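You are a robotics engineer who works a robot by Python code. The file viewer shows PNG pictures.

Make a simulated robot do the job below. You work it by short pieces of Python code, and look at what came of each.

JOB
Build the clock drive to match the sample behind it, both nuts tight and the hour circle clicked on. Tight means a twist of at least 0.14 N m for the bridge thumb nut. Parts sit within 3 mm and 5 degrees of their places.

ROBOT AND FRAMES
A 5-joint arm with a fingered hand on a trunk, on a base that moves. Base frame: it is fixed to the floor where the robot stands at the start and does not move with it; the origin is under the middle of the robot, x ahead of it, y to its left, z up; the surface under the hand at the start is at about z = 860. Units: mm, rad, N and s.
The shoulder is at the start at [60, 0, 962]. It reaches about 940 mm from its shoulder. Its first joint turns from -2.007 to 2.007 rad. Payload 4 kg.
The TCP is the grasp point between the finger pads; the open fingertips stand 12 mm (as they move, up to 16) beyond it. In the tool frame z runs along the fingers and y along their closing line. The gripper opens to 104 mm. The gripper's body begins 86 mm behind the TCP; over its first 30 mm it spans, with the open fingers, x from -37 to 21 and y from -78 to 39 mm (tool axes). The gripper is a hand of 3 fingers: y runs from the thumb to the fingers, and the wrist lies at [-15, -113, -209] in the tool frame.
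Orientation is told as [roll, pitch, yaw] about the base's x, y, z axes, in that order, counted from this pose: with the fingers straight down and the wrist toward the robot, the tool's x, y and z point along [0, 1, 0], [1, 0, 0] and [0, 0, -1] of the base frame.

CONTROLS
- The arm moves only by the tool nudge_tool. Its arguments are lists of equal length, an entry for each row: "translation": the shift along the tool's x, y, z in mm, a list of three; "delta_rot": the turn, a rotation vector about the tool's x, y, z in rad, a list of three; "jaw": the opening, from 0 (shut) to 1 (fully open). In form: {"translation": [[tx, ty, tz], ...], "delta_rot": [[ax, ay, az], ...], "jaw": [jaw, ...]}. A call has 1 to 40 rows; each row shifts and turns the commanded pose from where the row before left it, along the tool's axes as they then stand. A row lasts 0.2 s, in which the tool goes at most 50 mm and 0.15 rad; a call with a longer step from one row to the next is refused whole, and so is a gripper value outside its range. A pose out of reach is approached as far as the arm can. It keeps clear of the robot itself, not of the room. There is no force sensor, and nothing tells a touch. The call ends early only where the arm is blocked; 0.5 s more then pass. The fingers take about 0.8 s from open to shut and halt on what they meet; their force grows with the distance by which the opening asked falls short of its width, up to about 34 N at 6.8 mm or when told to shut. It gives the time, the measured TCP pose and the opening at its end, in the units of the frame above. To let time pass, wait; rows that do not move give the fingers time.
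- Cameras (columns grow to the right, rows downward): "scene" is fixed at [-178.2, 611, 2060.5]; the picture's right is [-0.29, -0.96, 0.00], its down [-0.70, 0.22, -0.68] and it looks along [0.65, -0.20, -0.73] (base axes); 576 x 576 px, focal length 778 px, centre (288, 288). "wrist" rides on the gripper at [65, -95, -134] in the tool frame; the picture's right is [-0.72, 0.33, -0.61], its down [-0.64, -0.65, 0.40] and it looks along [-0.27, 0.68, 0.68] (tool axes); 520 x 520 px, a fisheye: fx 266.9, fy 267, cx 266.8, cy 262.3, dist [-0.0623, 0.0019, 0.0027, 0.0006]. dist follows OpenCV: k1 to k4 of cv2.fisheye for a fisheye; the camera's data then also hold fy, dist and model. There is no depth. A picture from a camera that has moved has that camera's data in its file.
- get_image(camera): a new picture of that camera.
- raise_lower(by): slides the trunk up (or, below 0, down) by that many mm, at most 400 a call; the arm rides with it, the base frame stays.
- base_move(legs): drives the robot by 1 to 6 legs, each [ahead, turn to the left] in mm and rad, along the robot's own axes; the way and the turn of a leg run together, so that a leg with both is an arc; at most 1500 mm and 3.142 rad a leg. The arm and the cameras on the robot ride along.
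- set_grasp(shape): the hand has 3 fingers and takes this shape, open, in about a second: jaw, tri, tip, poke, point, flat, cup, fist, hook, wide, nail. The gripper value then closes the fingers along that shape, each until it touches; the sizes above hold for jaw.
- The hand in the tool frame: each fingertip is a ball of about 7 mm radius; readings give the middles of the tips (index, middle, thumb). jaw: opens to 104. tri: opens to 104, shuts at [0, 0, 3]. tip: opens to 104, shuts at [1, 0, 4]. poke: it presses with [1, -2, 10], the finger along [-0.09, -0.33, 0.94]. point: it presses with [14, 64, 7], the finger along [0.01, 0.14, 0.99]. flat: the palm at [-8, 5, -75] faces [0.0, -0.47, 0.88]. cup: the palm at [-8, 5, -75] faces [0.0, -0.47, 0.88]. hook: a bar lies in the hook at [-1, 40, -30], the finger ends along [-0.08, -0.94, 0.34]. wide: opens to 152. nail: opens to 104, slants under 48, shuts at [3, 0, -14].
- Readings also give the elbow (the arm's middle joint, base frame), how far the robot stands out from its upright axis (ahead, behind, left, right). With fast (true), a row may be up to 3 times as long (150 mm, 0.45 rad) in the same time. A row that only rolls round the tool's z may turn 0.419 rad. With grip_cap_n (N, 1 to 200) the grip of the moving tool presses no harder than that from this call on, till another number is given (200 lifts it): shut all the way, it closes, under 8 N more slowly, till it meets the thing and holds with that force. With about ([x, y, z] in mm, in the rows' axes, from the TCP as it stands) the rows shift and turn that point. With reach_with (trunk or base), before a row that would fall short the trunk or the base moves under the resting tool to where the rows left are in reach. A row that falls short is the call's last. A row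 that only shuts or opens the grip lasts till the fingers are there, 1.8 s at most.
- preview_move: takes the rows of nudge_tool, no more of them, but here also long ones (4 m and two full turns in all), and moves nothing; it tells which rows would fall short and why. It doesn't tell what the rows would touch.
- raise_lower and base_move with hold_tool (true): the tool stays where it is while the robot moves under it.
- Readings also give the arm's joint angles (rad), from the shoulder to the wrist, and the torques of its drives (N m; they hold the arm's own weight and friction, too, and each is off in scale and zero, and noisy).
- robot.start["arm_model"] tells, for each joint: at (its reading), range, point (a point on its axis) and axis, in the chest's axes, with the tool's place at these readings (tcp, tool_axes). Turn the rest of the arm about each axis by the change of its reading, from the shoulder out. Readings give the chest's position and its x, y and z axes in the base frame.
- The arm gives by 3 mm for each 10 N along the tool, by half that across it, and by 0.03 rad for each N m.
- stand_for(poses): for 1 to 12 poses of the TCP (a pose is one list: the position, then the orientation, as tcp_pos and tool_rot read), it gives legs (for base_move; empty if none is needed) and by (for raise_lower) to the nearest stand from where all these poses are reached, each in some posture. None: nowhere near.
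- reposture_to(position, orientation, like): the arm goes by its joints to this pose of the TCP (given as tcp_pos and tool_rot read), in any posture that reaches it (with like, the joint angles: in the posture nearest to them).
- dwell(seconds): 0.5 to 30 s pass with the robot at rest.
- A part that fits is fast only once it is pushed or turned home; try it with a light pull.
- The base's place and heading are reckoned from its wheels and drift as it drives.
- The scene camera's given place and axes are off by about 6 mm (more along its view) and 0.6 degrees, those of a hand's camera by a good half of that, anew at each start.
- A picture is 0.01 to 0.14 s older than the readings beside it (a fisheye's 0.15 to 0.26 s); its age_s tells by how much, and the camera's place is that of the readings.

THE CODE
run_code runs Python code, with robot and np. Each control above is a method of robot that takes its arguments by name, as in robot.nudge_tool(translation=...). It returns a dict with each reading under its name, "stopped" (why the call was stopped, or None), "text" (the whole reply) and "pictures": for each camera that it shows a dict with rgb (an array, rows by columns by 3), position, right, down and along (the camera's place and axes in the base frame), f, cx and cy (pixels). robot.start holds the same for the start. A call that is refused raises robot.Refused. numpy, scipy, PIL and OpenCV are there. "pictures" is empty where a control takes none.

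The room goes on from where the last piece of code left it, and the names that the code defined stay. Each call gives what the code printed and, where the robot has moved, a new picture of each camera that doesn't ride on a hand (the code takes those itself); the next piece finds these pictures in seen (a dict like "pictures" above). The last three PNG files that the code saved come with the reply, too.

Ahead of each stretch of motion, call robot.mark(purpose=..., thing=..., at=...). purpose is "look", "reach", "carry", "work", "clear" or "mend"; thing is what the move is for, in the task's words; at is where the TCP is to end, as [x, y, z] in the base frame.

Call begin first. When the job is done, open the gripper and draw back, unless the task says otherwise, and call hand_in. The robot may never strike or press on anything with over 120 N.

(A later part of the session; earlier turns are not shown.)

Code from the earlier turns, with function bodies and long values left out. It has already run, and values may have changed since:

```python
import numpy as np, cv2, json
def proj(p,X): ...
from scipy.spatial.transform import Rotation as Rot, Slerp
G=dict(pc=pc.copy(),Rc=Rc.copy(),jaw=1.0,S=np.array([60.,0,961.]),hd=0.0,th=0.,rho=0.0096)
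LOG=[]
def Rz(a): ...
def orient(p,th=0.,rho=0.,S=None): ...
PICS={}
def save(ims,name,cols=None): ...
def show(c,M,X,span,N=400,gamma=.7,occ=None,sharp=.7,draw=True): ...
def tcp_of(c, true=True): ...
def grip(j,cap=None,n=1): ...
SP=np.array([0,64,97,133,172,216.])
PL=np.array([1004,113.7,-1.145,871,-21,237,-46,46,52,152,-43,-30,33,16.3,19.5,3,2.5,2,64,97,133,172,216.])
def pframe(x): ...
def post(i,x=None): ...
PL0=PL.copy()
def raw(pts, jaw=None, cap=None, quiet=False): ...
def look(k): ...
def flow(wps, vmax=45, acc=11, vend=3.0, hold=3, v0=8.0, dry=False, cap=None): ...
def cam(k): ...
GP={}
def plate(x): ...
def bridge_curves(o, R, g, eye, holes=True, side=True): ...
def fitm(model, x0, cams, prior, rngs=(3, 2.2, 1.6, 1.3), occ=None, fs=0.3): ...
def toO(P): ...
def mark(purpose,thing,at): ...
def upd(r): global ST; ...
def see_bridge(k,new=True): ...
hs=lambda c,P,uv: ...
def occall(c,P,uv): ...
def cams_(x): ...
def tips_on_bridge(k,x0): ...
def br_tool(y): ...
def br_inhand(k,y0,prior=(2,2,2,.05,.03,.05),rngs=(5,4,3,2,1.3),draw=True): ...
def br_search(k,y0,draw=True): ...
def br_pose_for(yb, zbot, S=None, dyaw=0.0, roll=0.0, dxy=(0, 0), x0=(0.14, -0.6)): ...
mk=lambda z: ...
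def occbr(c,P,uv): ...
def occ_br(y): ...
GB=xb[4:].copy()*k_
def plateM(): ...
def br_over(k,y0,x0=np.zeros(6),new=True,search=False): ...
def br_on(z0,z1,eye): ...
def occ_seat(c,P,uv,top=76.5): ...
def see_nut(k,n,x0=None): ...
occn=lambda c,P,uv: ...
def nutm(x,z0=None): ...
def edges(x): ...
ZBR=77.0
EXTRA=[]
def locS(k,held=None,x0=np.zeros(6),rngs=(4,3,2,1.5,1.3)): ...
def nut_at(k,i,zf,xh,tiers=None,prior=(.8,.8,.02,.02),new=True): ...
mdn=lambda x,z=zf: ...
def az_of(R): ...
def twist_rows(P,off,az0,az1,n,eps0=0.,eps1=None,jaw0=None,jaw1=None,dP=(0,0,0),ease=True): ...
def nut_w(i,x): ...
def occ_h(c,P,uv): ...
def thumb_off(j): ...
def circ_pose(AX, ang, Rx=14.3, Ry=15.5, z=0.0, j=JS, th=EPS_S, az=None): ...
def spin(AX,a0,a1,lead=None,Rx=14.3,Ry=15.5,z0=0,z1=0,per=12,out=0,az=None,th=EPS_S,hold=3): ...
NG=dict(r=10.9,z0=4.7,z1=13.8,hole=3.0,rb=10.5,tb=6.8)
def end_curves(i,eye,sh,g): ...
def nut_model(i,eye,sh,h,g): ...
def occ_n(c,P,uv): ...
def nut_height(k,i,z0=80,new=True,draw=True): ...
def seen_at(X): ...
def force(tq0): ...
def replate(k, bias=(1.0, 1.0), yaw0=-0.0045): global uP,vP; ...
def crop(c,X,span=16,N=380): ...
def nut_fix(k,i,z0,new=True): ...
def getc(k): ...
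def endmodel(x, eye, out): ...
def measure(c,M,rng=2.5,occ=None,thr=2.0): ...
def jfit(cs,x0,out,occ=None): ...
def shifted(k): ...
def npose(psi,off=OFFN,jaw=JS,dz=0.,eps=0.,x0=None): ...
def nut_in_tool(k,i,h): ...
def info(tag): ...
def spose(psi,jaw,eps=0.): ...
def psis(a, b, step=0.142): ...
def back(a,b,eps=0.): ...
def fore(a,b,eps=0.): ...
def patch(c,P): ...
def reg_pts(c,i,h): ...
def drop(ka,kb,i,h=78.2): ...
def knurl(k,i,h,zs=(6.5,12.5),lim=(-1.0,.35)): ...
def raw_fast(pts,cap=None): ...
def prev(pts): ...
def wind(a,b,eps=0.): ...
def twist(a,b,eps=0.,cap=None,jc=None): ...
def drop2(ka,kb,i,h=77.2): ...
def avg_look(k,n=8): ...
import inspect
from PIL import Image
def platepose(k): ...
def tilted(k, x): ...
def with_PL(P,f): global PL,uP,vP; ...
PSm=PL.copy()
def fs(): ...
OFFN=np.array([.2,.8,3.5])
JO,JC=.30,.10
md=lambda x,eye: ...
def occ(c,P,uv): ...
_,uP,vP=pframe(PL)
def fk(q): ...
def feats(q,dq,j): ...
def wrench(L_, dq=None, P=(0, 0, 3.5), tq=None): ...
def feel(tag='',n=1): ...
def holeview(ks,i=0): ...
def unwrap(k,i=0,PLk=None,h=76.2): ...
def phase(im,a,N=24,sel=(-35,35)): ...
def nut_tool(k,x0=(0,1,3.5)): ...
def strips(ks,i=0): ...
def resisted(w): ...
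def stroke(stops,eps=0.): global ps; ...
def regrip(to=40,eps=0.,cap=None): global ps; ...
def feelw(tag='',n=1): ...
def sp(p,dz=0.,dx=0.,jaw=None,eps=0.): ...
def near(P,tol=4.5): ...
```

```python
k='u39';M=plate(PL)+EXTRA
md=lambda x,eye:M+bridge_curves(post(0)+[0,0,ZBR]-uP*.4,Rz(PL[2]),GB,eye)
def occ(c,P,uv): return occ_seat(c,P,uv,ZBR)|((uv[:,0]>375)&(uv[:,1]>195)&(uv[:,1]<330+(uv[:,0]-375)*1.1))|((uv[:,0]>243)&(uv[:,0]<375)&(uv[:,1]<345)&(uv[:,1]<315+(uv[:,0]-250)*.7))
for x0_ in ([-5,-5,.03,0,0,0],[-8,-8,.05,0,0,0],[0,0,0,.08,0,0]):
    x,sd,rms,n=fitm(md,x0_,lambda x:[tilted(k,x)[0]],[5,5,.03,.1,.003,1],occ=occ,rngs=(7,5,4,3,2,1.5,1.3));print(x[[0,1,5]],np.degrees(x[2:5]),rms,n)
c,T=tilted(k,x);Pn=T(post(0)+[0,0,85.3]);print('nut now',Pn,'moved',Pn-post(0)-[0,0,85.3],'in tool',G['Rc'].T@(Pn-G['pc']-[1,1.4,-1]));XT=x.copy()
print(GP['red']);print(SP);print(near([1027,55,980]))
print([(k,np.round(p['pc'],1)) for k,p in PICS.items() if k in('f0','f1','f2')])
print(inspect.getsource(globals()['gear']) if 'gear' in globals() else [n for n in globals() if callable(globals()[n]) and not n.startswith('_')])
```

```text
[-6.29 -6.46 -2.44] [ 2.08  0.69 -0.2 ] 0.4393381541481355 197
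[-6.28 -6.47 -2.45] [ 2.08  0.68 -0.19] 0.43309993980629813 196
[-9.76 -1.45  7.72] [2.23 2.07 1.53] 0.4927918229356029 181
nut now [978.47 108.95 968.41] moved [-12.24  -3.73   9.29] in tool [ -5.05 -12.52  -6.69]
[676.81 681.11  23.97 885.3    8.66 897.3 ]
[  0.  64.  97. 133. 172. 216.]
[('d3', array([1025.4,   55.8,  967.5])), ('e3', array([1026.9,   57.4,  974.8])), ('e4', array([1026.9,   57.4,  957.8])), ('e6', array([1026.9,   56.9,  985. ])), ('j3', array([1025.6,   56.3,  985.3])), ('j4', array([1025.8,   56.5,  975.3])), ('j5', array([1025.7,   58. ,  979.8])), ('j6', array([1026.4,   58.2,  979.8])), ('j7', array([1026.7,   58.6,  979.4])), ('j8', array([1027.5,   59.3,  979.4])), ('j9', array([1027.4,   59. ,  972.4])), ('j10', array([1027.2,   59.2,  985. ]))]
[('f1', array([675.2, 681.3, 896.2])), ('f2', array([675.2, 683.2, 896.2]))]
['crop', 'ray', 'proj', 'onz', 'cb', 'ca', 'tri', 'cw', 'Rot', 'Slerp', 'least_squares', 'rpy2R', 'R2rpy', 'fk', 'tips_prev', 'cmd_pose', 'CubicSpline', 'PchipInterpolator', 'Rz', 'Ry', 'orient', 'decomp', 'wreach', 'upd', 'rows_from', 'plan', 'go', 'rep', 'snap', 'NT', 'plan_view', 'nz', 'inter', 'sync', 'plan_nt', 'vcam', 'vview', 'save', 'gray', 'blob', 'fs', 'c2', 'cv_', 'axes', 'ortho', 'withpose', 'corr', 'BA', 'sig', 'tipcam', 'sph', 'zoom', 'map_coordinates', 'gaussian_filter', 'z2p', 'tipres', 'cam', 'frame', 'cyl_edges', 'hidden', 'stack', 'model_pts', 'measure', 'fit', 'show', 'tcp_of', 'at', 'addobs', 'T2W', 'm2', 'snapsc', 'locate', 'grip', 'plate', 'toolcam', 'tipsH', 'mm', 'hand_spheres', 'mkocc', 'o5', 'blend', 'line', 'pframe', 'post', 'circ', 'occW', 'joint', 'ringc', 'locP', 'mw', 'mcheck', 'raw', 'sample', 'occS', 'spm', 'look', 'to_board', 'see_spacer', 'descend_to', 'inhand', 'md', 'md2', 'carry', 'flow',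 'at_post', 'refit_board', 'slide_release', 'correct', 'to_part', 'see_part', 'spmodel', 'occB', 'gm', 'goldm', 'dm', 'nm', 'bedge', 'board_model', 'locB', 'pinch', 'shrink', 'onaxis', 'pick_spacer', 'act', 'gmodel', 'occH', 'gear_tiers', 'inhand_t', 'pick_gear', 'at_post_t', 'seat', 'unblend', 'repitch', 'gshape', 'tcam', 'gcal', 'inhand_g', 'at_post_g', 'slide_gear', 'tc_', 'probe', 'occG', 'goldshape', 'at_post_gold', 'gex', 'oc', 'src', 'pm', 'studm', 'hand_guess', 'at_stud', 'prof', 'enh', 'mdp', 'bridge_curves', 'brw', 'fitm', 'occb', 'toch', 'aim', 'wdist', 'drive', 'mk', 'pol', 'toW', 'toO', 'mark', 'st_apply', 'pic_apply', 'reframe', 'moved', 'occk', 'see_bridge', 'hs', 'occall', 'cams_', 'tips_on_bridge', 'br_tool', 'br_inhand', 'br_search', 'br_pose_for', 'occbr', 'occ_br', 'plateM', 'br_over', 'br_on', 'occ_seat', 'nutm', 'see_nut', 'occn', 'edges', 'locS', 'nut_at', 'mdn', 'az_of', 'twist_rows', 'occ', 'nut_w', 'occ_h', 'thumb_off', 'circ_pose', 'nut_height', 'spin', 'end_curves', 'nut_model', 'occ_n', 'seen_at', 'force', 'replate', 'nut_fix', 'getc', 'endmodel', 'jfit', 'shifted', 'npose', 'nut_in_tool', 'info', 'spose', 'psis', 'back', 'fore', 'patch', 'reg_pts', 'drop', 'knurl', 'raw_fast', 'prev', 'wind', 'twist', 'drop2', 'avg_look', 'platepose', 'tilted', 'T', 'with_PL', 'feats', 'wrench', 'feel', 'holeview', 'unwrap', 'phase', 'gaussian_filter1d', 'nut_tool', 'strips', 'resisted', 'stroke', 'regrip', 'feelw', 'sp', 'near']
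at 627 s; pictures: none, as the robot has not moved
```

```python
Image.fromarray(np.hstack([cv2.resize((255*(PICS[k]['f32'][265:365,215:305]/255)**.55).astype(np.uint8),(630,700),interpolation=cv2.INTER_CUBIC) for k in ('j3','j4','j5')])).save('a.png')
for L_ in LOG:
    if 228<L_['time_s']<246 or 40<L_['time_s']<75: print(round(L_['time_s'],1),L_['shape'],L_['gripper_width'],np.round(L_['tcp_pos'],1),wrench(L_)[0].round(1),L_['fingertips'])
```

```text
40.2 jaw 6.6 [609.1 354.9 890.1] [-0.2 -1.5 -2.4] [[6.6, 6.1, 3.9], [-9.9, 9.1, 4.0], [0.3, -11.4, 2.0]]
40.9 jaw 5.4 [609.2 354.9 890.1] [-0.4 -1.1 -1.8] [[5.7, 3.1, 2.3], [-11.5, 9.8, 3.9], [1.8, -10.3, 1.5]]
42.1 jaw 27.4 [609.1 355.  890.1] [-0.  -0.5 -0.8] [[5.7, 20.2, 3.8], [-10.7, 21.3, 4.8], [-0.1, -22.8, 3.3]]
42.4 jaw 27.8 [609.1 354.9 890.1] [-0.3 -0.3 -0.2] [[6.4, 20.5, 3.3], [-10.7, 21.3, 4.8], [-0.1, -22.8, 3.3]]
43.1 jaw 27.8 [616.2 351.9 889.1] [ 0.2 -0.8 -1.6] [[6.4, 20.5, 3.3], [-10.7, 21.3, 4.8], [-0.1, -22.8, 3.3]]
44.4 jaw 16.2 [615.8 352.3 891.3] [-0.3 -0.6 -0.9] [[5.9, 13.9, 2.2], [-11.3, 12.5, 2.8], [-0.3, -10.4, 2.7]]
44.9 jaw 11.2 [615.8 352.3 891.6] [-0.2 -0.4 -1. ] [[6.2, 13.0, 3.8], [-10.9, 9.3, 3.2], [-1.1, -9.8, 3.3]]
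45.4 jaw 9.9 [615.7 352.3 891.6] [ 0.1 -0.3 -1.3] [[6.2, 13.0, 3.8], [-10.9, 9.3, 3.2], [-0.3, -11.0, 2.4]]
45.7 jaw 9.9 [615.8 352.3 891.5] [-0.1 -0.9 -2. ] [[7.5, 13.4, 4.2], [-10.9, 9.3, 3.2], [-0.3, -11.0, 2.4]]
47.2 jaw 10.2 [617.4 350.6 915.8] [-1.1 -1.  -2. ] [[7.5, 13.4, 4.2], [-10.9, 9.3, 3.2], [-0.3, -11.0, 2.4]]
51.5 jaw 9.5 [1043.8   24.   980.3] [-0.1 -0.1  0.3] [[7.5, 13.4, 4.2], [-10.9, 9.3, 3.2], [0.2, -10.6, 3.2]]
52.8 jaw 9.5 [1039.7   25.1  976.7] [ 0.1 -0.  -0.2] [[7.5, 13.4, 4.2], [-10.9, 9.3, 3.2], [0.2, -10.6, 3.2]]
55.1 jaw 9.9 [1040.1   23.9  963.7] [-0.2 -0.4  0.1] [[7.5, 13.4, 4.2], [-10.9, 9.3, 3.2], [0.6, -10.8, 2.8]]
56.4 jaw 10.5 [1039.2   24.5  921.6] [-0.   0.2 -0.2] [[7.5, 13.4, 4.2], [-10.9, 9.3, 3.2], [1.2, -10.8, 2.6]]
57.6 jaw 20.9 [1039.2   24.5  922. ] [-0.   0.2  0.1] [[5.7, 17.2, 4.9], [-10.8, 16.9, 4.4], [0.9, -18.2, 2.6]]
59.1 jaw 21.3 [1041.2   23.9  986.3] [-0.1 -0.3 -0.2] [[5.7, 17.2, 4.9], [-10.8, 16.9, 4.4], [0.3, -17.7, 3.0]]
63.8 jaw 26.6 [547.1 417.7 901.7] [0.1 0.3 0.6] [[5.7, 20.3, 3.5], [-10.6, 20.1, 3.8], [-0.4, -20.7, 2.4]]
64.5 jaw 26.6 [547.6 418.4 900.7] [-0.2 -0.7 -1.1] [[5.7, 20.3, 3.5], [-10.6, 20.1, 3.8], [-0.4, -20.7, 2.4]]
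65.8 jaw 6.9 [547.5 418.4 900.7] [-0.1 -0.5 -1. ] [[5.8, 12.4, 4.1], [-11.2, 8.5, 2.7], [-0.7, -11.8, 2.8]]
66.4 jaw 7.1 [547.5 418.5 900.7] [ 0.4  0.2 -0.3] [[5.8, 11.7, 3.5], [-10.5, 8.2, 4.4], [-1.7, -13.1, 2.9]]
71.3 jaw 6.5 [1055.8   -5.8  989.5] [ 0.  -0.1 -0.2] [[5.8, 11.7, 3.5], [-10.5, 8.2, 4.4], [-1.7, -13.1, 2.9]]
72.6 jaw 6.5 [1056.9   -7.2  984.5] [0.2 0.2 0.1] [[5.8, 11.7, 3.5], [-10.5, 8.2, 4.4], [-1.7, -13.1, 2.9]]
74.5 jaw 6.5 [1057.4   -7.3  973.8] [-0.1  0.   0.3] [[5.8, 11.7, 3.5], [-10.5, 8.2, 4.4], [-1.7, -13.1, 2.9]]
232.2 jaw 26.2 [529.6 687.5 901.9] [ 0.1 -0.  -0. ] [[6.3, 21.5, 4.7], [-11.3, 20.5, 3.7], [-0.8, -20.8, 2.7]]
232.7 jaw 26.2 [531.3 687.2 903. ] [-0.2 -0.2 -0.8] [[6.3, 21.5, 4.7], [-11.3, 20.5, 3.7], [-0.8, -20.8, 2.7]]
234.0 jaw 9.9 [531.3 687.5 902.9] [ 0.3  0.5 -0.1] [[6.5, 11.8, 3.7], [-11.2, 9.3, 2.9], [-0.6, -11.3, 1.9]]
234.6 jaw 8.7 [531.4 687.5 902.9] [ 0.1  0.6 -0.1] [[6.5, 11.8, 3.7], [-10.8, 9.5, 2.7], [-0.6, -11.3, 1.9]]
240.3 jaw 6.8 [1026.1   55.3  987. ] [-0.1  0.1 -0. ] [[5.5, 10.4, 4.1], [-10.8, 9.5, 2.7], [1.0, -11.4, 3.3]]
242.0 jaw 7.1 [1027.7   55.   978.7] [-0.7  0.7 -4.7] [[5.7, 9.2, 3.3], [-10.5, 10.5, 3.1], [1.0, -11.4, 3.3]]
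243.5 jaw 7.6 [1026.4   55.9  980.4] [ 0. -0. -0.] [[5.7, 9.2, 3.3], [-10.5, 10.5, 3.1], [1.0, -11.4, 3.3]]
244.6 jaw 7.7 [1026.4   55.9  980.3] [ 0.1 -0.1 -0.1] [[5.7, 9.2, 3.3], [-10.5, 10.5, 3.1], [1.0, -11.4, 3.3]]
245.9 jaw 7.5 [1026.5   55.9  980.1] [0.  0.2 0.2] [[5.7, 9.2, 3.3], [-10.5, 10.5, 3.1], [0.0, -12.2, 3.0]]
at 627 s; pictures: a.png
```

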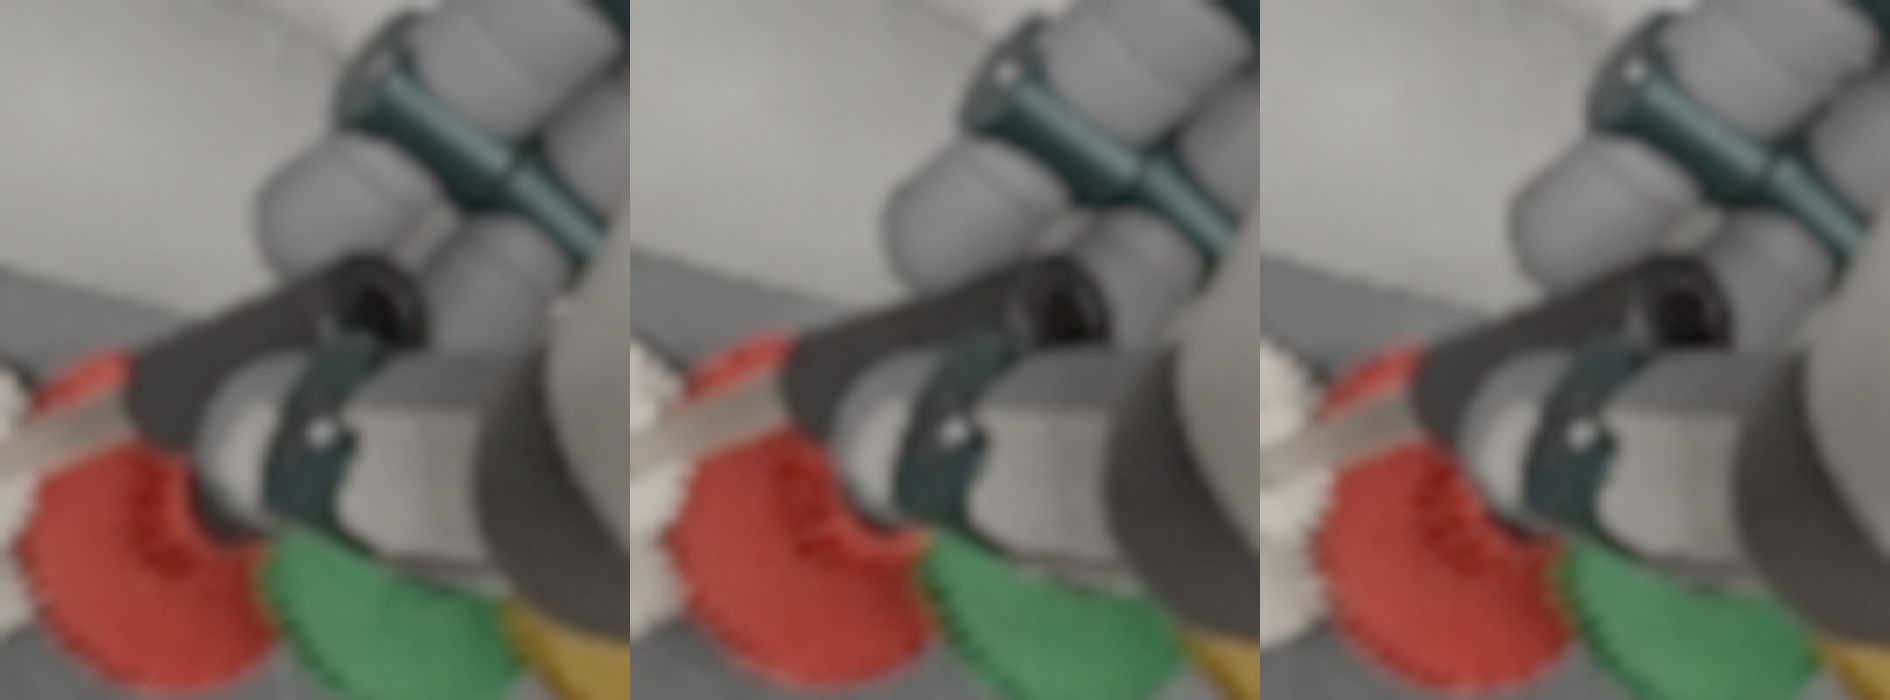

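```python
x=np.array([-6.29,-6.46,np.radians(2.08),0,0,0]);c,T=tilted('u39',x);Pn=T(post(0)+[0,0,85.3]);print('nut',Pn,'in tool',G['Rc'].T@(Pn-G['pc']-[1,1.0,-1]))
p0=G['pc'].copy();R_=G['Rc'];ex=np.r_[R_[:2,0],0];ex/=np.linalg.norm(ex);ey=np.r_[R_[:2,1],0];ey/=np.linalg.norm(ey)
AXc=np.array([Pn[0]+.5,Pn[1]-.5,PL[3]+86.4]);AZ0=np.arctan2(*(AXc-G['S'])[1::-1])-.019
tg=npose(22,OFFN,JO);hov=[tg[0],tg[1],tg[2]+21,tg[3],tg[4],.6]
mark('mend','bridge thumb nut',hov[:3])
rows=[[*(p0+a*ex+b*ey+[0,0,z]),G['th'],G['rho'],j] for a,b,z,j in ((2.5,1,0,0),(6,2,1,0),(9,3.5,3,0),(12,4.5,8,.05),(13,5,14,.14),(12,4.5,19,.25))]
l=np.array(rows[-1]);h_=np.array(hov)
for s in (.15,.38,.62,.85,1): rows.append(list(l+(h_-l)*s))
raw(rows);info('clear')
r=upd(robot.set_grasp(shape='tri'));G['jaw']=1.;print(r['fingertips'])
look('u40');k='u40'
def occ(c,P,uv): return occ_seat(c,P,uv,ZBR)|((uv[:,0]>375)&(uv[:,1]>195)&(uv[:,1]<330+(uv[:,0]-375)*1.1))
x,sd,rms,n=fitm(md,[-6,-6,.036,0,0,0],lambda x:[tilted(k,x)[0]],[5,5,.03,.02,.003,1],occ=occ,rngs=(5,4,3,2,1.5,1.3));print(x[[0,1,5]],np.degrees(x[2:5]),rms,n)
c,T=tilted(k,x);print(T(post(0)),T(post(5)))
save([show(c,md(x,c['position'])+nut_model(0,c['position'],[0,0],76.1,NG),post(0)+uP*40+[0,0,40],260,1000,occ=occ)],'a.png')
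```

```text
nut [983.6  107.67 959.11] in tool [-6.25 -7.46  2.6 ]
t 629.4 tcp [980.52, 108.1, 984.6] err [-2.5  0.5 -0. ] rot err [ 3. -9. -2.] w 60.2 chest z 1135.6 tq [0.86, -23.21, -0.25, -6.42, -0.08, -0.86, -0.02]
clear tips [[0.3, 37.7, 3.6], [-9.5, -4.0, -47.1], [0.0, -39.2, 3.4]] tq [0.86, -23.21, -0.25, -6.42, -0.08, -0.86, -0.02] err [-2.5  0.5 -0. ]
[[9.1, 57.9, 2.9], [-9.8, 55.2, 5.5], [-0.1, -59.4, 1.6]]
[-6.4  -4.2  -1.52] [ 2.17  0.29 -0.12] 0.4305274505512109 210
[983.41 109.99 872.53] [1094.33  -75.26  872.97]
at 630 s; pictures: scene, a.png
```

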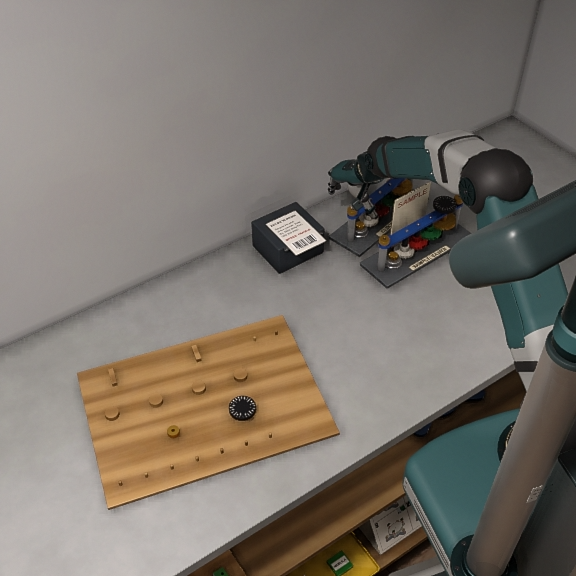

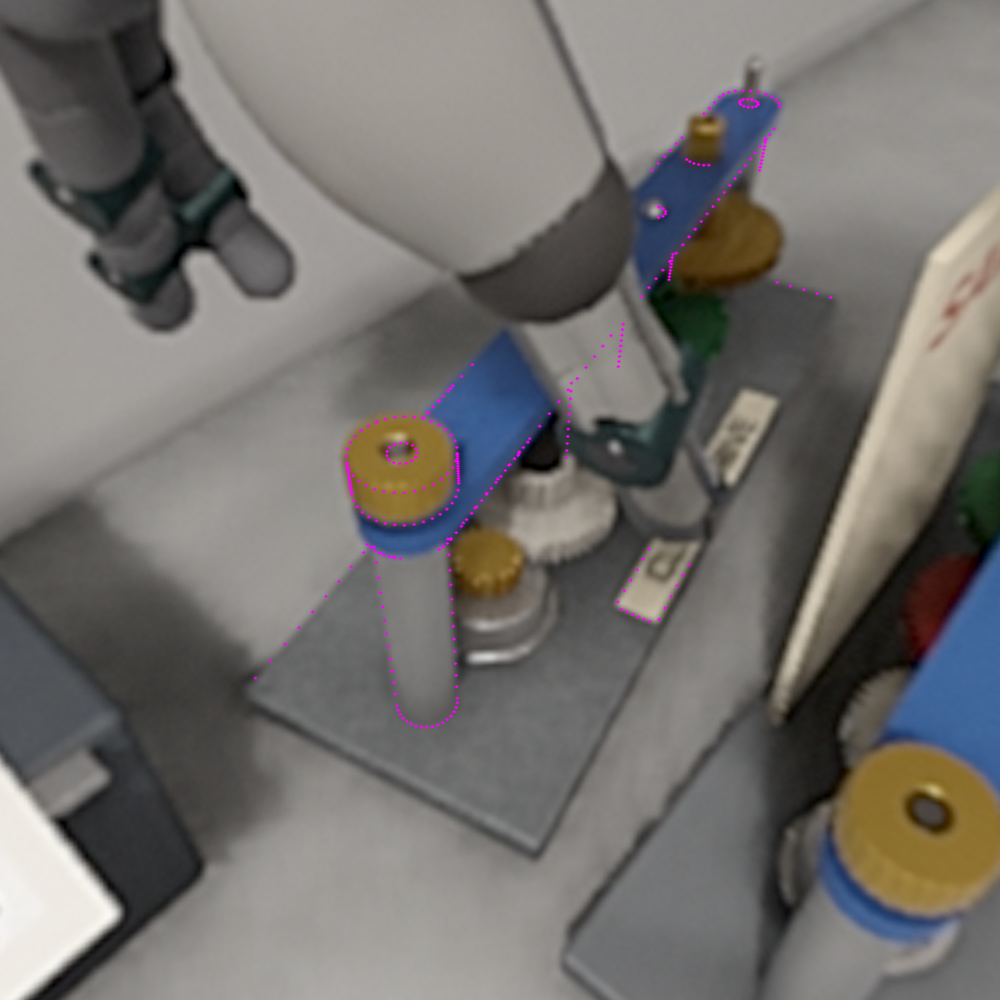

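```python
PL_old2=PL.copy();Pn=T(post(0));PL[:2]=Pn[:2];PL[2]+=x[2];_,uP,vP=pframe(PL)
replate('u40');A,h=nut_fix('u40',0,76.1,new=False);strips(['u40'])
Sx=np.array([np.cos(PSm[2]),np.sin(PSm[2]),0]);Sy=np.array([-Sx[1],Sx[0],0])
print('gap to sample plate',[(round(float((post(0)+uP*a-vP*46-np.r_[PSm[:2],PL[3]])@Sy-44),1)) for a in (-20,236)],'plate yaw',np.degrees(PL[2]),'start',np.degrees(PL0[2]),PL0[:2],PL[:2])
AXc=np.array([A[0],A[1],PL[3]+86.4]);AZ0=np.arctan2(*(AXc-G['S'])[1::-1])-.019
PSI=np.arange(-56,57,2.);RT=[]
for p in PSI:
    r=npose(p);RT.append(Rz(-AZ0)@orient(np.array(r[:3]),r[3],r[4]))
    if p%8==0: print(p,'th %.2f rho %.2f tilt %.0f'%(r[3],r[4],np.degrees(np.arcsin(RT[-1][2,0]))))
SL=Slerp(PSI,Rot.from_matrix(RT))
def simgrip(shape,N,psi0,psi1,x0,dx1,mu,kt,kf,kap,tau0=.07,ka=1.4,dz=0.,steps=60,it=60,eps=0.):
    # batch of quasi-static runs; x0: how far the hand leads at the start, dx1: further side shift over the stroke
    N,x0,dx1,mu,kt,kf,kap,tau0,ka,dz=np.broadcast_arrays(*[np.atleast_1d(np.array(a,float)) for a in (N,x0,dx1,mu,kt,kf,kap,tau0,ka,dz)]);B=len(N)
    xs={'tip':[0,0],'jaw':[0,6,-11],'tri':[0,9.4,-9.4]}[shape];n=len(xs);sg=np.array([-1]+[1]*(n-1));sh=np.array([1]+[1/(n-1)]*(n-1))
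    R,r,kc,kb=10.5,5.5,15.,15.;K=np.zeros((B,n,3));K[:,0,0]=kt;K[:,1:,0]=kf[:,None];K[:,:,2]=10
    def pose(s):
        ps=psi0+(psi1-psi0)*s;Rm=SL(ps).as_matrix();a=np.radians(ps);return Rm,(x0+dx1*s)[:,None]*np.array([-np.sin(a),np.cos(a),0])+np.outer(dz*s,[0,0,1])
    Rm,c=pose(0);e=np.zeros((B,3));q=np.zeros((B,n,3));q[:,:,0]=xs;q0=q.copy()
    P=c[:,None]+q@Rm.T;q[:,:,1]=sg*np.sqrt(np.maximum(16.05**2-(P[...,:2]**2).sum(-1),25))
    ft=np.zeros((B,n,3));th=np.zeros(B);Pp=c[:,None]+q@Rm.T;Rp=Rm;out=[];dth=th*0
    for st in range(-12,steps+1):
        for i in range(it):
            s=np.clip((st+(i+1)/it-1)/steps,0,1);Nn=N*np.clip((st+12+(i+1)/it)/9,0,1)
            if i%10==0: Rm,c=pose(s)
            w=Rot.from_matrix(Rm@Rp.T).as_rotvec() if i%10==0 else np.zeros(3);Rp=Rm
            P=(c+e)[:,None]+q@Rm.T;rad=np.linalg.norm(P[...,:2],axis=-1)
            Cp=np.concatenate([P[...,:2]*(np.minimum(rad,R)/rad)[...,None],np.clip(P[...,2:],-4.5,4.5)],-1);d=P-Cp;dist=np.linalg.norm(d,axis=-1)+1e-9;nn=d/dist[...,None]
            fn=kc*np.maximum(r-dist,0)
            v=P-Pp+np.cross(w,-nn*r)-np.cross(np.outer(-dth,[0,0,1])[:,None],Cp);Pp=P
            ft=ft-kb*v;ft-=(ft*nn).sum(-1,keepdims=True)*nn;m=np.linalg.norm(ft,axis=-1)+1e-9;ft*=np.minimum(1,mu[:,None]*fn/m)[...,None]
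            F=fn[...,None]*nn+ft;Tq=np.cross(Cp,ft)[...,2].sum(1)/1000
            dth=np.maximum(Tq-(tau0+kap*th),0)*.06;th=th+dth
            g=F@Rm-K*(q-q0);g[...,1]-=sg*sh*Nn[:,None];g[...,1]-=.3*(q[...,1].mean(1)*0+(q[:,0,1]+q[:,1:,1].mean(1)))[:,None]*3
            q=q+g*.018;q[...,1]=sg*np.maximum(sg*q[...,1],6);e=e+(F.sum(1)-ka[:,None]*e)*.004
        if st>=0:
            nut=-(c+e)@Rm;out.append(np.c_[Tq,np.degrees(th),F.sum(1)@Rm[:,0],nut[:,0],q[:,0,0],(m[:,0]/(mu*fn[:,0]+1e-6)).clip(0,1),q[:,0,1]])
    return np.array(out)
import time;t0_=time.time()
for nm,args in (('tip19',('tip',19,28,0,1.,0)),('tip15',('tip',15,28,-16,0.,0)),('tip12',('tip',12,28,-38,0.,0)),('jaw26',('jaw',26,20,4,3.2,0))):
    o=simgrip(*args,[.27,.27,.5],[1.1,1.4,1.3],4,1.,tau0=.04 if nm=='jaw26' else .08,steps=24)
    print(nm)
    for b in range(3): print('  ',' | '.join('T%.2f F%.0f n%.1f t%.1f'%(u[0],u[2],u[3],u[4]) for u in o[::4,b]))
print(time.time()-t0_)
```

```text
u40 plate fit [2.06 1.57 1.08] [ 0.21 -0.5   5.19] rms 0.44 210 true-cmd [1.02 1.59 0.07]
plate moves by [-0.02 -0.59] yaw deg -0.12909232626612277
u40 plate fit [1.86 0.87 0.95] [-1.67  0.02  4.36] rms 0.43 210 true-cmd [0.91 0.95 0.02]
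u40 nut foot over plate 76.24 shift [0.72 0.24] sd [0.16 0.11 0.21] rms 0.48 142
axis in commanded frame [-0.13 -0.77 87.98]
u40 view az 217.4 phase 0.2 amp 0.4 left part 11.6 amp 0.6
gap to sample plate [17.0, 68.9] plate yaw -59.218136305346135 start -65.22845745563718 [1005.29  112.04] [983.4 109.4]
-56.0 th 0.91 rho 1.56 tilt 89
-48.0 th 0.40 rho 1.12 tilt 51
-40.0 th 0.23 rho 0.88 tilt 36
-32.0 th 0.13 rho 0.69 tilt 26
-24.0 th 0.07 rho 0.51 tilt 18
-16.0 th 0.03 rho 0.33 tilt 12
-8.0 th 0.01 rho 0.17 tilt 6
0.0 th 0.00 rho 0.00 tilt 0
8.0 th 0.01 rho -0.16 tilt -6
16.0 th 0.03 rho -0.33 tilt -12
24.0 th 0.06 rho -0.50 tilt -18
32.0 th 0.12 rho -0.67 tilt -26
40.0 th 0.21 rho -0.86 tilt -35
48.0 th 0.37 rho -1.08 tilt -48
56.0 th 0.73 rho -1.42 tilt -76
tip19
   T0.00 F0 n-0.9 t0.0 | T0.02 F1 n-1.2 t-0.9 | T0.03 F1 n-1.5 t-1.9 | T0.04 F1 n-1.8 t-2.9 | T0.04 F2 n-2.1 t-4.0 | T0.04 F2 n-2.4 t-5.0 | T0.05 F3 n-2.7 t-6.1
   T0.00 F0 n-0.9 t0.0 | T0.02 F0 n-1.1 t-0.8 | T0.04 F1 n-1.4 t-1.8 | T0.05 F1 n-1.7 t-2.8 | T0.06 F2 n-1.9 t-3.8 | T0.06 F2 n-2.2 t-4.7 | T0.07 F2 n-2.4 t-5.7
   T0.00 F0 n-0.9 t0.0 | T0.02 F1 n-1.1 t-0.9 | T0.03 F1 n-1.4 t-1.8 | T0.04 F1 n-1.7 t-2.8 | T0.05 F2 n-2.0 t-3.8 | T0.06 F2 n-2.3 t-4.8 | T0.06 F2 n-2.5 t-5.8
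tip15
   T-0.00 F0 n0.0 t0.0 | T0.03 F1 n-0.3 t-1.4 | T0.05 F2 n-0.8 t-3.0 | T0.06 F2 n-1.0 t-4.5 | T0.06 F1 n-1.0 t-5.6 | T0.05 F-0 n-0.3 t-6.1 | T0.04 F-2 n0.8 t-6.2
   T-0.00 F-0 n0.0 t0.0 | T0.04 F1 n-0.3 t-1.3 | T0.06 F1 n-0.6 t-2.8 | T0.07 F1 n-0.6 t-4.0 | T0.06 F-1 n-0.1 t-4.7 | T0.05 F-2 n1.0 t-4.9 | T0.03 F-4 n2.2 t-4.8
   T0.00 F-0 n0.0 t0.0 | T0.04 F1 n-0.3 t-1.4 | T0.06 F1 n-0.7 t-2.9 | T0.08 F2 n-1.2 t-4.5 | T0.09 F3 n-1.5 t-5.9 | T0.11 F3 n-1.9 t-7.2 | T0.13 F3 n-2.2 t-8.4
tip12
   T-0.00 F0 n-0.0 t-0.0 | T0.04 F1 n-0.4 t-2.1 | T0.05 F0 n-0.3 t-3.8 | T0.04 F-2 n0.5 t-4.8 | T0.03 F-4 n1.7 t-5.4 | T0.02 F-5 n2.9 t-5.7 | T0.02 F-7 n3.9 t-5.7
   T0.00 F-0 n-0.0 t-0.0 | T0.05 F1 n-0.3 t-1.9 | T0.05 F-1 n0.1 t-3.4 | T0.05 F-3 n1.2 t-4.1 | T0.04 F-5 n2.5 t-4.5 | T0.03 F-7 n3.7 t-4.8 | T0.02 F-8 n4.7 t-4.8
   T0.00 F-0 n-0.0 t-0.0 | T0.06 F1 n-0.5 t-2.1 | T0.09 F2 n-1.1 t-4.2 | T0.11 F2 n-1.4 t-6.1 | T0.12 F1 n-1.2 t-7.4 | T0.10 F-2 n0.4 t-7.4 | T0.08 F-5 n2.1 t-6.8
jaw26
   T0.01 F3 n-6.0 t9.0 | T0.02 F3 n-5.6 t9.8 | T0.02 F4 n-5.8 t9.5 | T0.02 F4 n-6.1 t9.1 | T0.02 F4 n-6.4 t8.8 | T0.03 F5 n-6.6 t8.5 | T0.03 F5 n-6.9 t8.2
   T0.01 F4 n-6.4 t8.4 | T0.02 F4 n-6.0 t9.1 | T0.02 F4 n-6.3 t8.9 | T0.02 F5 n-6.5 t8.6 | T0.02 F5 n-6.8 t8.3 | T0.02 F5 n-7.0 t8.0 | T0.02 F6 n-7.3 t7.8
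   T0.05 F1 n-3.7 t-0.4 | T0.06 F1 n-3.9 t-0.8 | T0.06 F2 n-4.2 t-1.5 | T0.06 F2 n-4.5 t-2.1 | T0.06 F2 n-4.7 t-2.6 | T0.06 F2 n-4.8 t-3.2 | T0.05 F3 n-4.9 t-3.7
5.973150968551636
at 630 s; pictures: a.png, b.png
```

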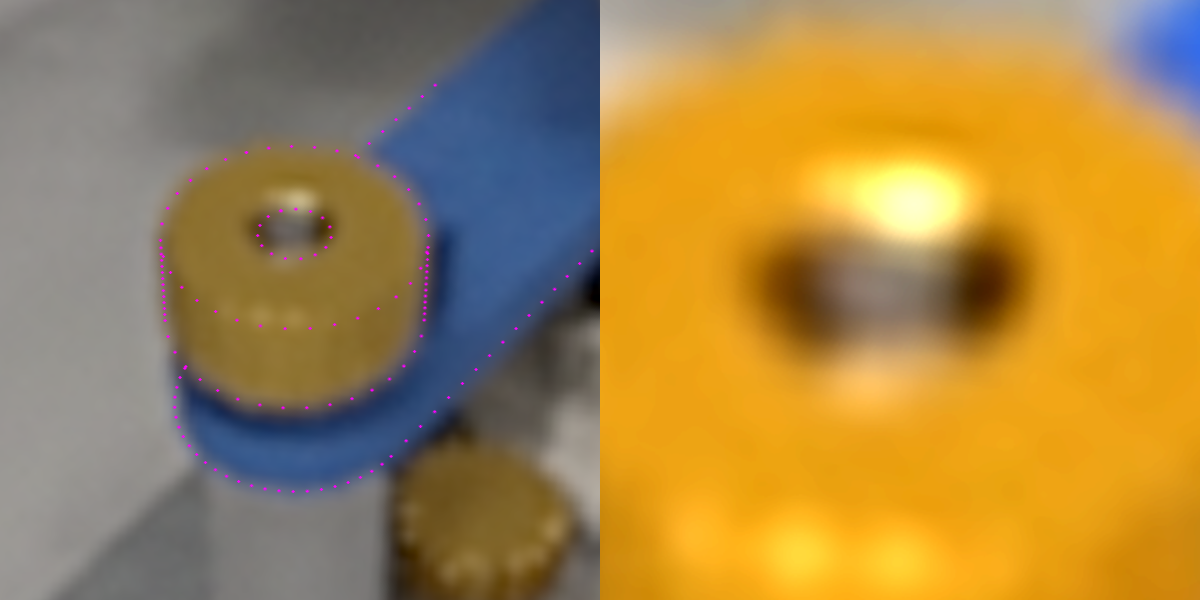

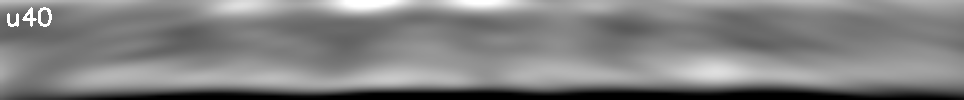

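```python
def patch_shift(k0,k1,box,rng=16):
    x0,y0,x1,y1=box;f=lambda k:cv2.resize(PICS[k]['f32'].astype(np.float32)[230:400,190:360],None,fx=4,fy=4,interpolation=cv2.INTER_CUBIC)
    A=f(k0)[(y0-230)*4:(y1-230)*4,(x0-190)*4:(x1-190)*4];B=f(k1)[(y0-230-rng)*4:(y1-230+rng)*4,(x0-190-rng)*4:(x1-190+rng)*4]
    S=cv2.matchTemplate(B,A,cv2.TM_CCOEFF_NORMED);j,i=np.unravel_index(S.argmax(),S.shape);return np.array([i,j])/4-rng,S.max()
def tooljac(k,P):
    c=cam(k);tp,tR=tcp_of(c);u=lambda p:proj(c,(tp+tR@np.array(p,float))[None])[0];return np.array([u(np.array(P)+e)-u(P) for e in np.eye(3)]).T,u(P)
print(tooljac('u32',(0,-20,-6)),tooljac('u32',(0,22,-10)),tooljac('u32',(0,0,3.5)))
JT=tooljac('u32',(0,-20,-6))[0][:,:2];JF=tooljac('u32',(0,22,-10))[0][:,:2]
def fingers_seen(k0,k):
    a,sa=patch_shift(k0,k,(250,324,272,346));b,sb=patch_shift(k0,k,(268,268,292,290),9)
    return np.linalg.solve(JT,a).round(1),round(sa,2),np.linalg.solve(JF,b).round(1),round(sb,2)
for k in ['v112','v96','v80','u23','u24','u25','u26','u27','u29','u31','u32','u33','u34','u35','u36','u38']:
    print(k,*fingers_seen('v112',k))
Image.fromarray(np.vstack([np.hstack([cv2.resize((255*(PICS[k]['f32'][260:360,225:315]/255)**.7).astype(np.uint8),(450,500),interpolation=cv2.INTER_CUBIC) for k in ks]) for ks in (('v112','v96','v80','u29'),('u27','u32','u35','u38'))])).save('a.png')
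```

```text
(array([[-1.21,  0.57, -0.97],
       [-0.89, -1.32,  0.31]]), array([258.09, 336.08])) (array([[-1.02,  0.42, -0.96],
       [-0.9 , -1.04,  0.49]]), array([282.86, 284.71])) (array([[-1.08,  0.51, -0.89],
       [-0.86, -1.14,  0.37]]), array([260.02, 314.72]))
v112 [-0. -0.] 1.0 [-0. -0.] 1.0
v96 [-0.  -0.5] 0.99 [ 0.1 -0.3] 0.99
v80 [-1.1  0.2] 0.99 [ 0.3 -0.5] 0.98
u23 [0.2 0.4] 0.94 [-0.5  0.6] 0.82
u24 [-0.6  1. ] 0.97 [-0.2  0.7] 0.86
u25 [-1.   1.4] 0.98 [0.3 0.7] 0.94
u26 [-1.1  1.7] 0.99 [-0.2  0.7] 0.97
u27 [-1.2  1.8] 0.98 [-0.   0.5] 0.98
u29 [-0.3  1.5] 0.98 [ 0.2 -0.2] 0.98
u31 [-0. -0.] 0.99 [0.1 0.2] 0.97
u32 [-0.6  0.4] 0.99 [ 0.3 -0.5] 1.0
u33 [-0.6  0.4] 1.0 [ 0.3 -0.5] 1.0
u34 [0.1 0.7] 0.99 [ 0.3 -0.5] 0.99
u35 [1.  0.8] 0.99 [ 1.5 -1.1] 0.98
u36 [0.1 1.1] 0.98 [ 1.2 -1.3] 0.98
u38 [-0.6  1.4] 0.98 [1.8 0.8] 0.98
at 630 s; pictures: a.png
```

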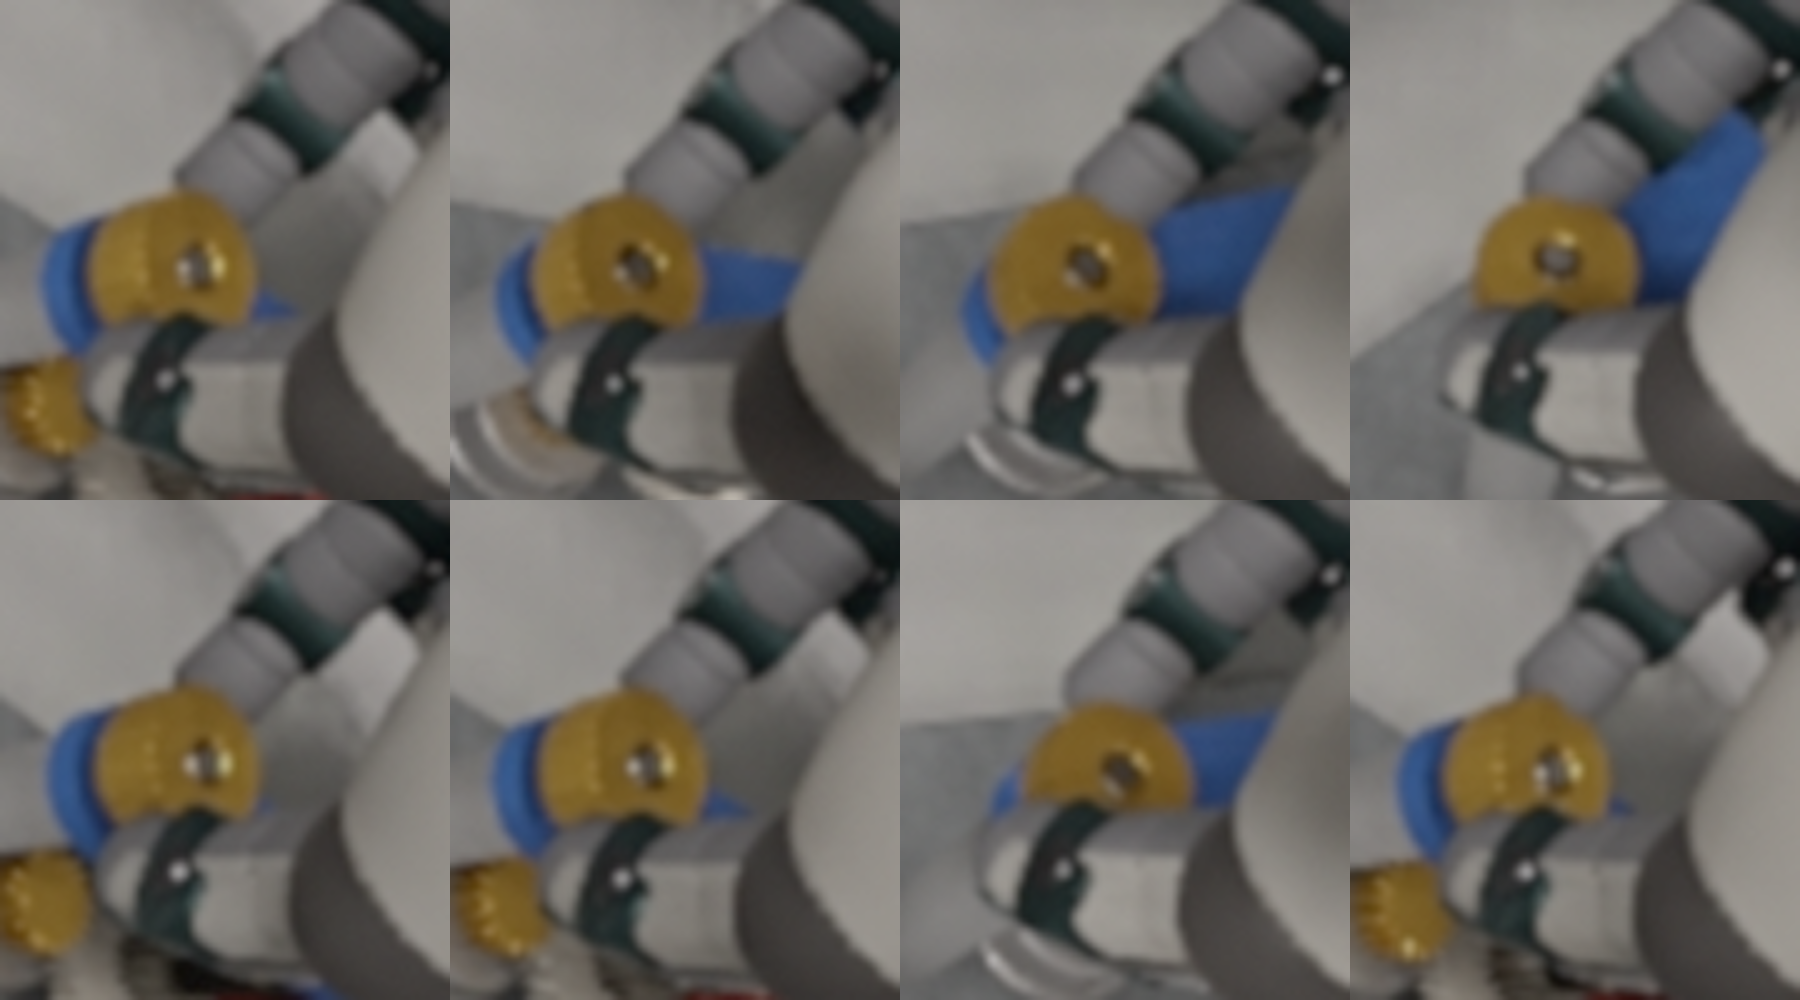

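```python
import itertools
def scan(shape,N,p0_,p1_,xs,dxs):
    par=list(itertools.product(xs,dxs));mods=[(.25,1.3,2.5),(.27,1.7,4.),(.33,1.3,4.),(.3,2.2,3.)]
    A=np.array([[x,d,*m] for x,d in par for m in mods])
    o=simgrip(shape,N,p0_,p1_,A[:,0],A[:,1],A[:,2],A[:,3],A[:,4],3.,tau0=.08,steps=20,it=70)
    Tm=o[...,0].max(0).reshape(len(par),-1);im=o[...,0].argmax(0);ej=(np.abs(o[-1,:,6])<11).reshape(len(par),-1);Fx=o[im,np.arange(len(A)),2].reshape(len(par),-1)
    print(shape,N,p0_,p1_)
    for (x,d),t,e,f,i in zip(par,Tm,ej,Fx,im.reshape(len(par),-1)): print('   x0 %.1f dx %+.0f'%(x,d),' '.join('%.3f%s(F%+.0f@%d)'%(a,'X' if b else ' ',c,j) for a,b,c,j in zip(t,e,f,i)))
scan('jaw',32,14,-16,[1,2.5,3.5],[-5,-2,1,4])
scan('tri',32,14,-16,[-1,1,2.5],[-8,-4,0,3])
scan('tip',32,52,34,[-1,1,2.5],[-3,0,3])
```

```text
jaw 32 14 -16
   x0 1.0 dx -5 -0.030X(F-3@0) 0.029X(F+4@20) 0.027X(F+4@20) -0.002X(F+4@20)
   x0 1.0 dx -2 -0.030X(F-3@0) 0.031X(F+1@20) 0.029X(F+1@20) 0.005X(F+0@20)
   x0 1.0 dx +1 0.039X(F-0@20) 0.033X(F-3@20) 0.030X(F-3@20) 0.012X(F-3@20)
   x0 1.0 dx +4 0.088X(F-3@20) 0.034X(F-7@20) 0.030X(F-7@20) 0.017X(F-7@20)
   x0 2.5 dx -5 0.083X(F+6@20) 0.069X(F+11@5) 0.059 (F+2@1) 0.107X(F+6@20)
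   x0 2.5 dx -2 0.085X(F+2@20) 0.058X(F+7@5) 0.092X(F+5@20) 0.111X(F+2@20)
   x0 2.5 dx +1 0.088X(F-1@20) 0.060X(F+6@4) 0.129X(F+2@20) 0.116X(F-1@20)
   x0 2.5 dx +4 0.090X(F-4@20) 0.056X(F+2@0) 0.133X(F-1@20) 0.122X(F+6@6)
   x0 3.5 dx -5 0.060X(F+10@20) 0.061X(F+13@20) 0.075X(F+11@20) 0.059X(F+14@20)
   x0 3.5 dx -2 0.042X(F+9@20) 0.038X(F+10@20) 0.052X(F+10@20) 0.034X(F+11@20)
   x0 3.5 dx +1 0.024X(F+4@1) 0.019X(F+4@0) 0.038X(F+4@1) 0.033X(F+6@0)
   x0 3.5 dx +4 0.023X(F+4@1) 0.019X(F+4@0) 0.038X(F+3@0) 0.033X(F+6@0)
tri 32 14 -16
   x0 -1.0 dx -8 0.073X(F+7@14) -0.016X(F+6@20) -0.051X(F-3@0) -0.026X(F+9@20)
   x0 -1.0 dx -4 0.077X(F+5@20) -0.062X(F+2@17) -0.051X(F-2@1) 0.099X(F+6@20)
   x0 -1.0 dx +0 0.082X(F+1@20) -0.055X(F-2@20) -0.051X(F-2@1) 0.104X(F+1@20)
   x0 -1.0 dx +3 0.083X(F-3@20) -0.055X(F-5@20) -0.051X(F-3@0) 0.108X(F-2@20)
   x0 1.0 dx -8 0.075X(F+7@20) 0.101X(F+8@18) 0.105X(F+8@20) 0.096X(F+8@20)
   x0 1.0 dx -4 0.079X(F+3@20) 0.104X(F+4@20) 0.105X(F+3@20) 0.102X(F+3@20)
   x0 1.0 dx +0 0.083X(F-1@20) 0.107X(F-1@20) 0.110X(F+1@13) 0.107X(F-1@20)
   x0 1.0 dx +3 0.084X(F-5@20) 0.104X(F-5@20) 0.125X(F-1@20) 0.110X(F-5@20)
   x0 2.5 dx -8 0.069X(F+12@20) 0.075X(F+16@20) 0.118X(F+5@7) 0.118X(F+2@1)
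   x0 2.5 dx -4 0.050X(F+11@20) 0.046X(F+13@20) 0.131X(F+3@10) 0.120X(F+2@1)
   x0 2.5 dx +0 0.035X(F+5@0) 0.024X(F+5@0) 0.139X(F+2@12) 0.125X(F+1@3)
   x0 2.5 dx +3 0.035X(F+5@0) 0.024X(F+5@0) 0.142X(F+0@11) 0.134X(F-1@5)
tip 32 52 34
   x0 -1.0 dx -3 0.059 (F+2@12) 0.076 (F+3@13) 0.076 (F+4@18) 0.080 (F+3@17)
   x0 -1.0 dx +0 0.055 (F+1@13) 0.075 (F+1@18) 0.064 (F+1@15) 0.077 (F+0@19)
   x0 -1.0 dx +3 0.050 (F-1@12) 0.066 (F-1@16) 0.055 (F-1@13) 0.073 (F-2@18)
   x0 1.0 dx -3 0.059 (F+2@14) 0.084 (F+4@20) 0.074 (F+4@18) 0.080 (F+3@20)
   x0 1.0 dx +0 0.054 (F+0@13) 0.074 (F+1@18) 0.063 (F+1@15) 0.076 (F+0@19)
   x0 1.0 dx +3 0.050 (F-1@12) 0.065 (F-1@15) 0.054 (F-1@13) 0.073 (F-2@18)
   x0 2.5 dx -3 0.055 (F+2@12) 0.077 (F+4@19) 0.070 (F+3@17) 0.076 (F+3@19)
   x0 2.5 dx +0 0.038X(F+0@7) 0.052X(F+0@8) 0.060 (F+1@15) 0.064 (F+0@12)
   x0 2.5 dx +3 0.025X(F-0@4) 0.035X(F-1@6) 0.051 (F-1@11) 0.047X(F-1@7)
at 630 s; pictures: none, as the robot has not moved
```

```python
OFFN=np.array([-.3,2.2,3.5]);JO=.27;AXc[2]=PL[3]+86.4
tg=npose(14,OFFN,JO);mark('reach','bridge thumb nut',tg[:3])
flow([[tg[0],tg[1],tg[2]+11,tg[3],tg[4],.42],tg],vmax=8,v0=3,acc=3,vend=2,hold=3);ps=14
feelw('open');h,im=nut_height('u41',0,76.1);e=nut_in_tool('u41',0,h);print(nut_tool('u41'));strips(['u41'])
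Image.fromarray(cv2.resize((255*(PICS['u41']['f32'][255:365,215:325]/255)**.7).astype(np.uint8),(880,880),interpolation=cv2.INTER_CUBIC)).save('w.png')
```

```text
t 633.5 tcp [978.52, 108.79, 962.7] err [-2.4 -0.1 -0.9] rot err [1. 0. 0.] w 26.0 chest z 1135.6 tq [0.49, -23.12, -0.26, -6.39, -0.11, -0.87, -0.03]
open t 633.5 F [-0.3 -0.6 -0.5] up 0.6 M -0.022 index [9.2, 21.0, 3.7] middle [-9.6, 21.0, 4.1] thumb [-0.1, -20.6, 3.0] w 26.0 z 962.7
u41 plate fit [2.33 0.57 0.17] [-0.56 -3.4   5.23] rms 0.41 229 true-cmd [ 0.49  0.11 -0.93]
u41 nut foot over plate 76.32 shift [0.36 0.21] sd [0.18 0.11 0.25] rms 0.48 90
nut middle in tool [0.52 2.48 3.38]
(array([1.39, 1.2 , 1.68]), array([0.58, 0.99, 1.28]))
u41 view az 213.4 phase 2.5 amp 2.0 left part 2.4 amp 1.2
at 634 s; pictures: scene, a.png, b.png, w.png
```

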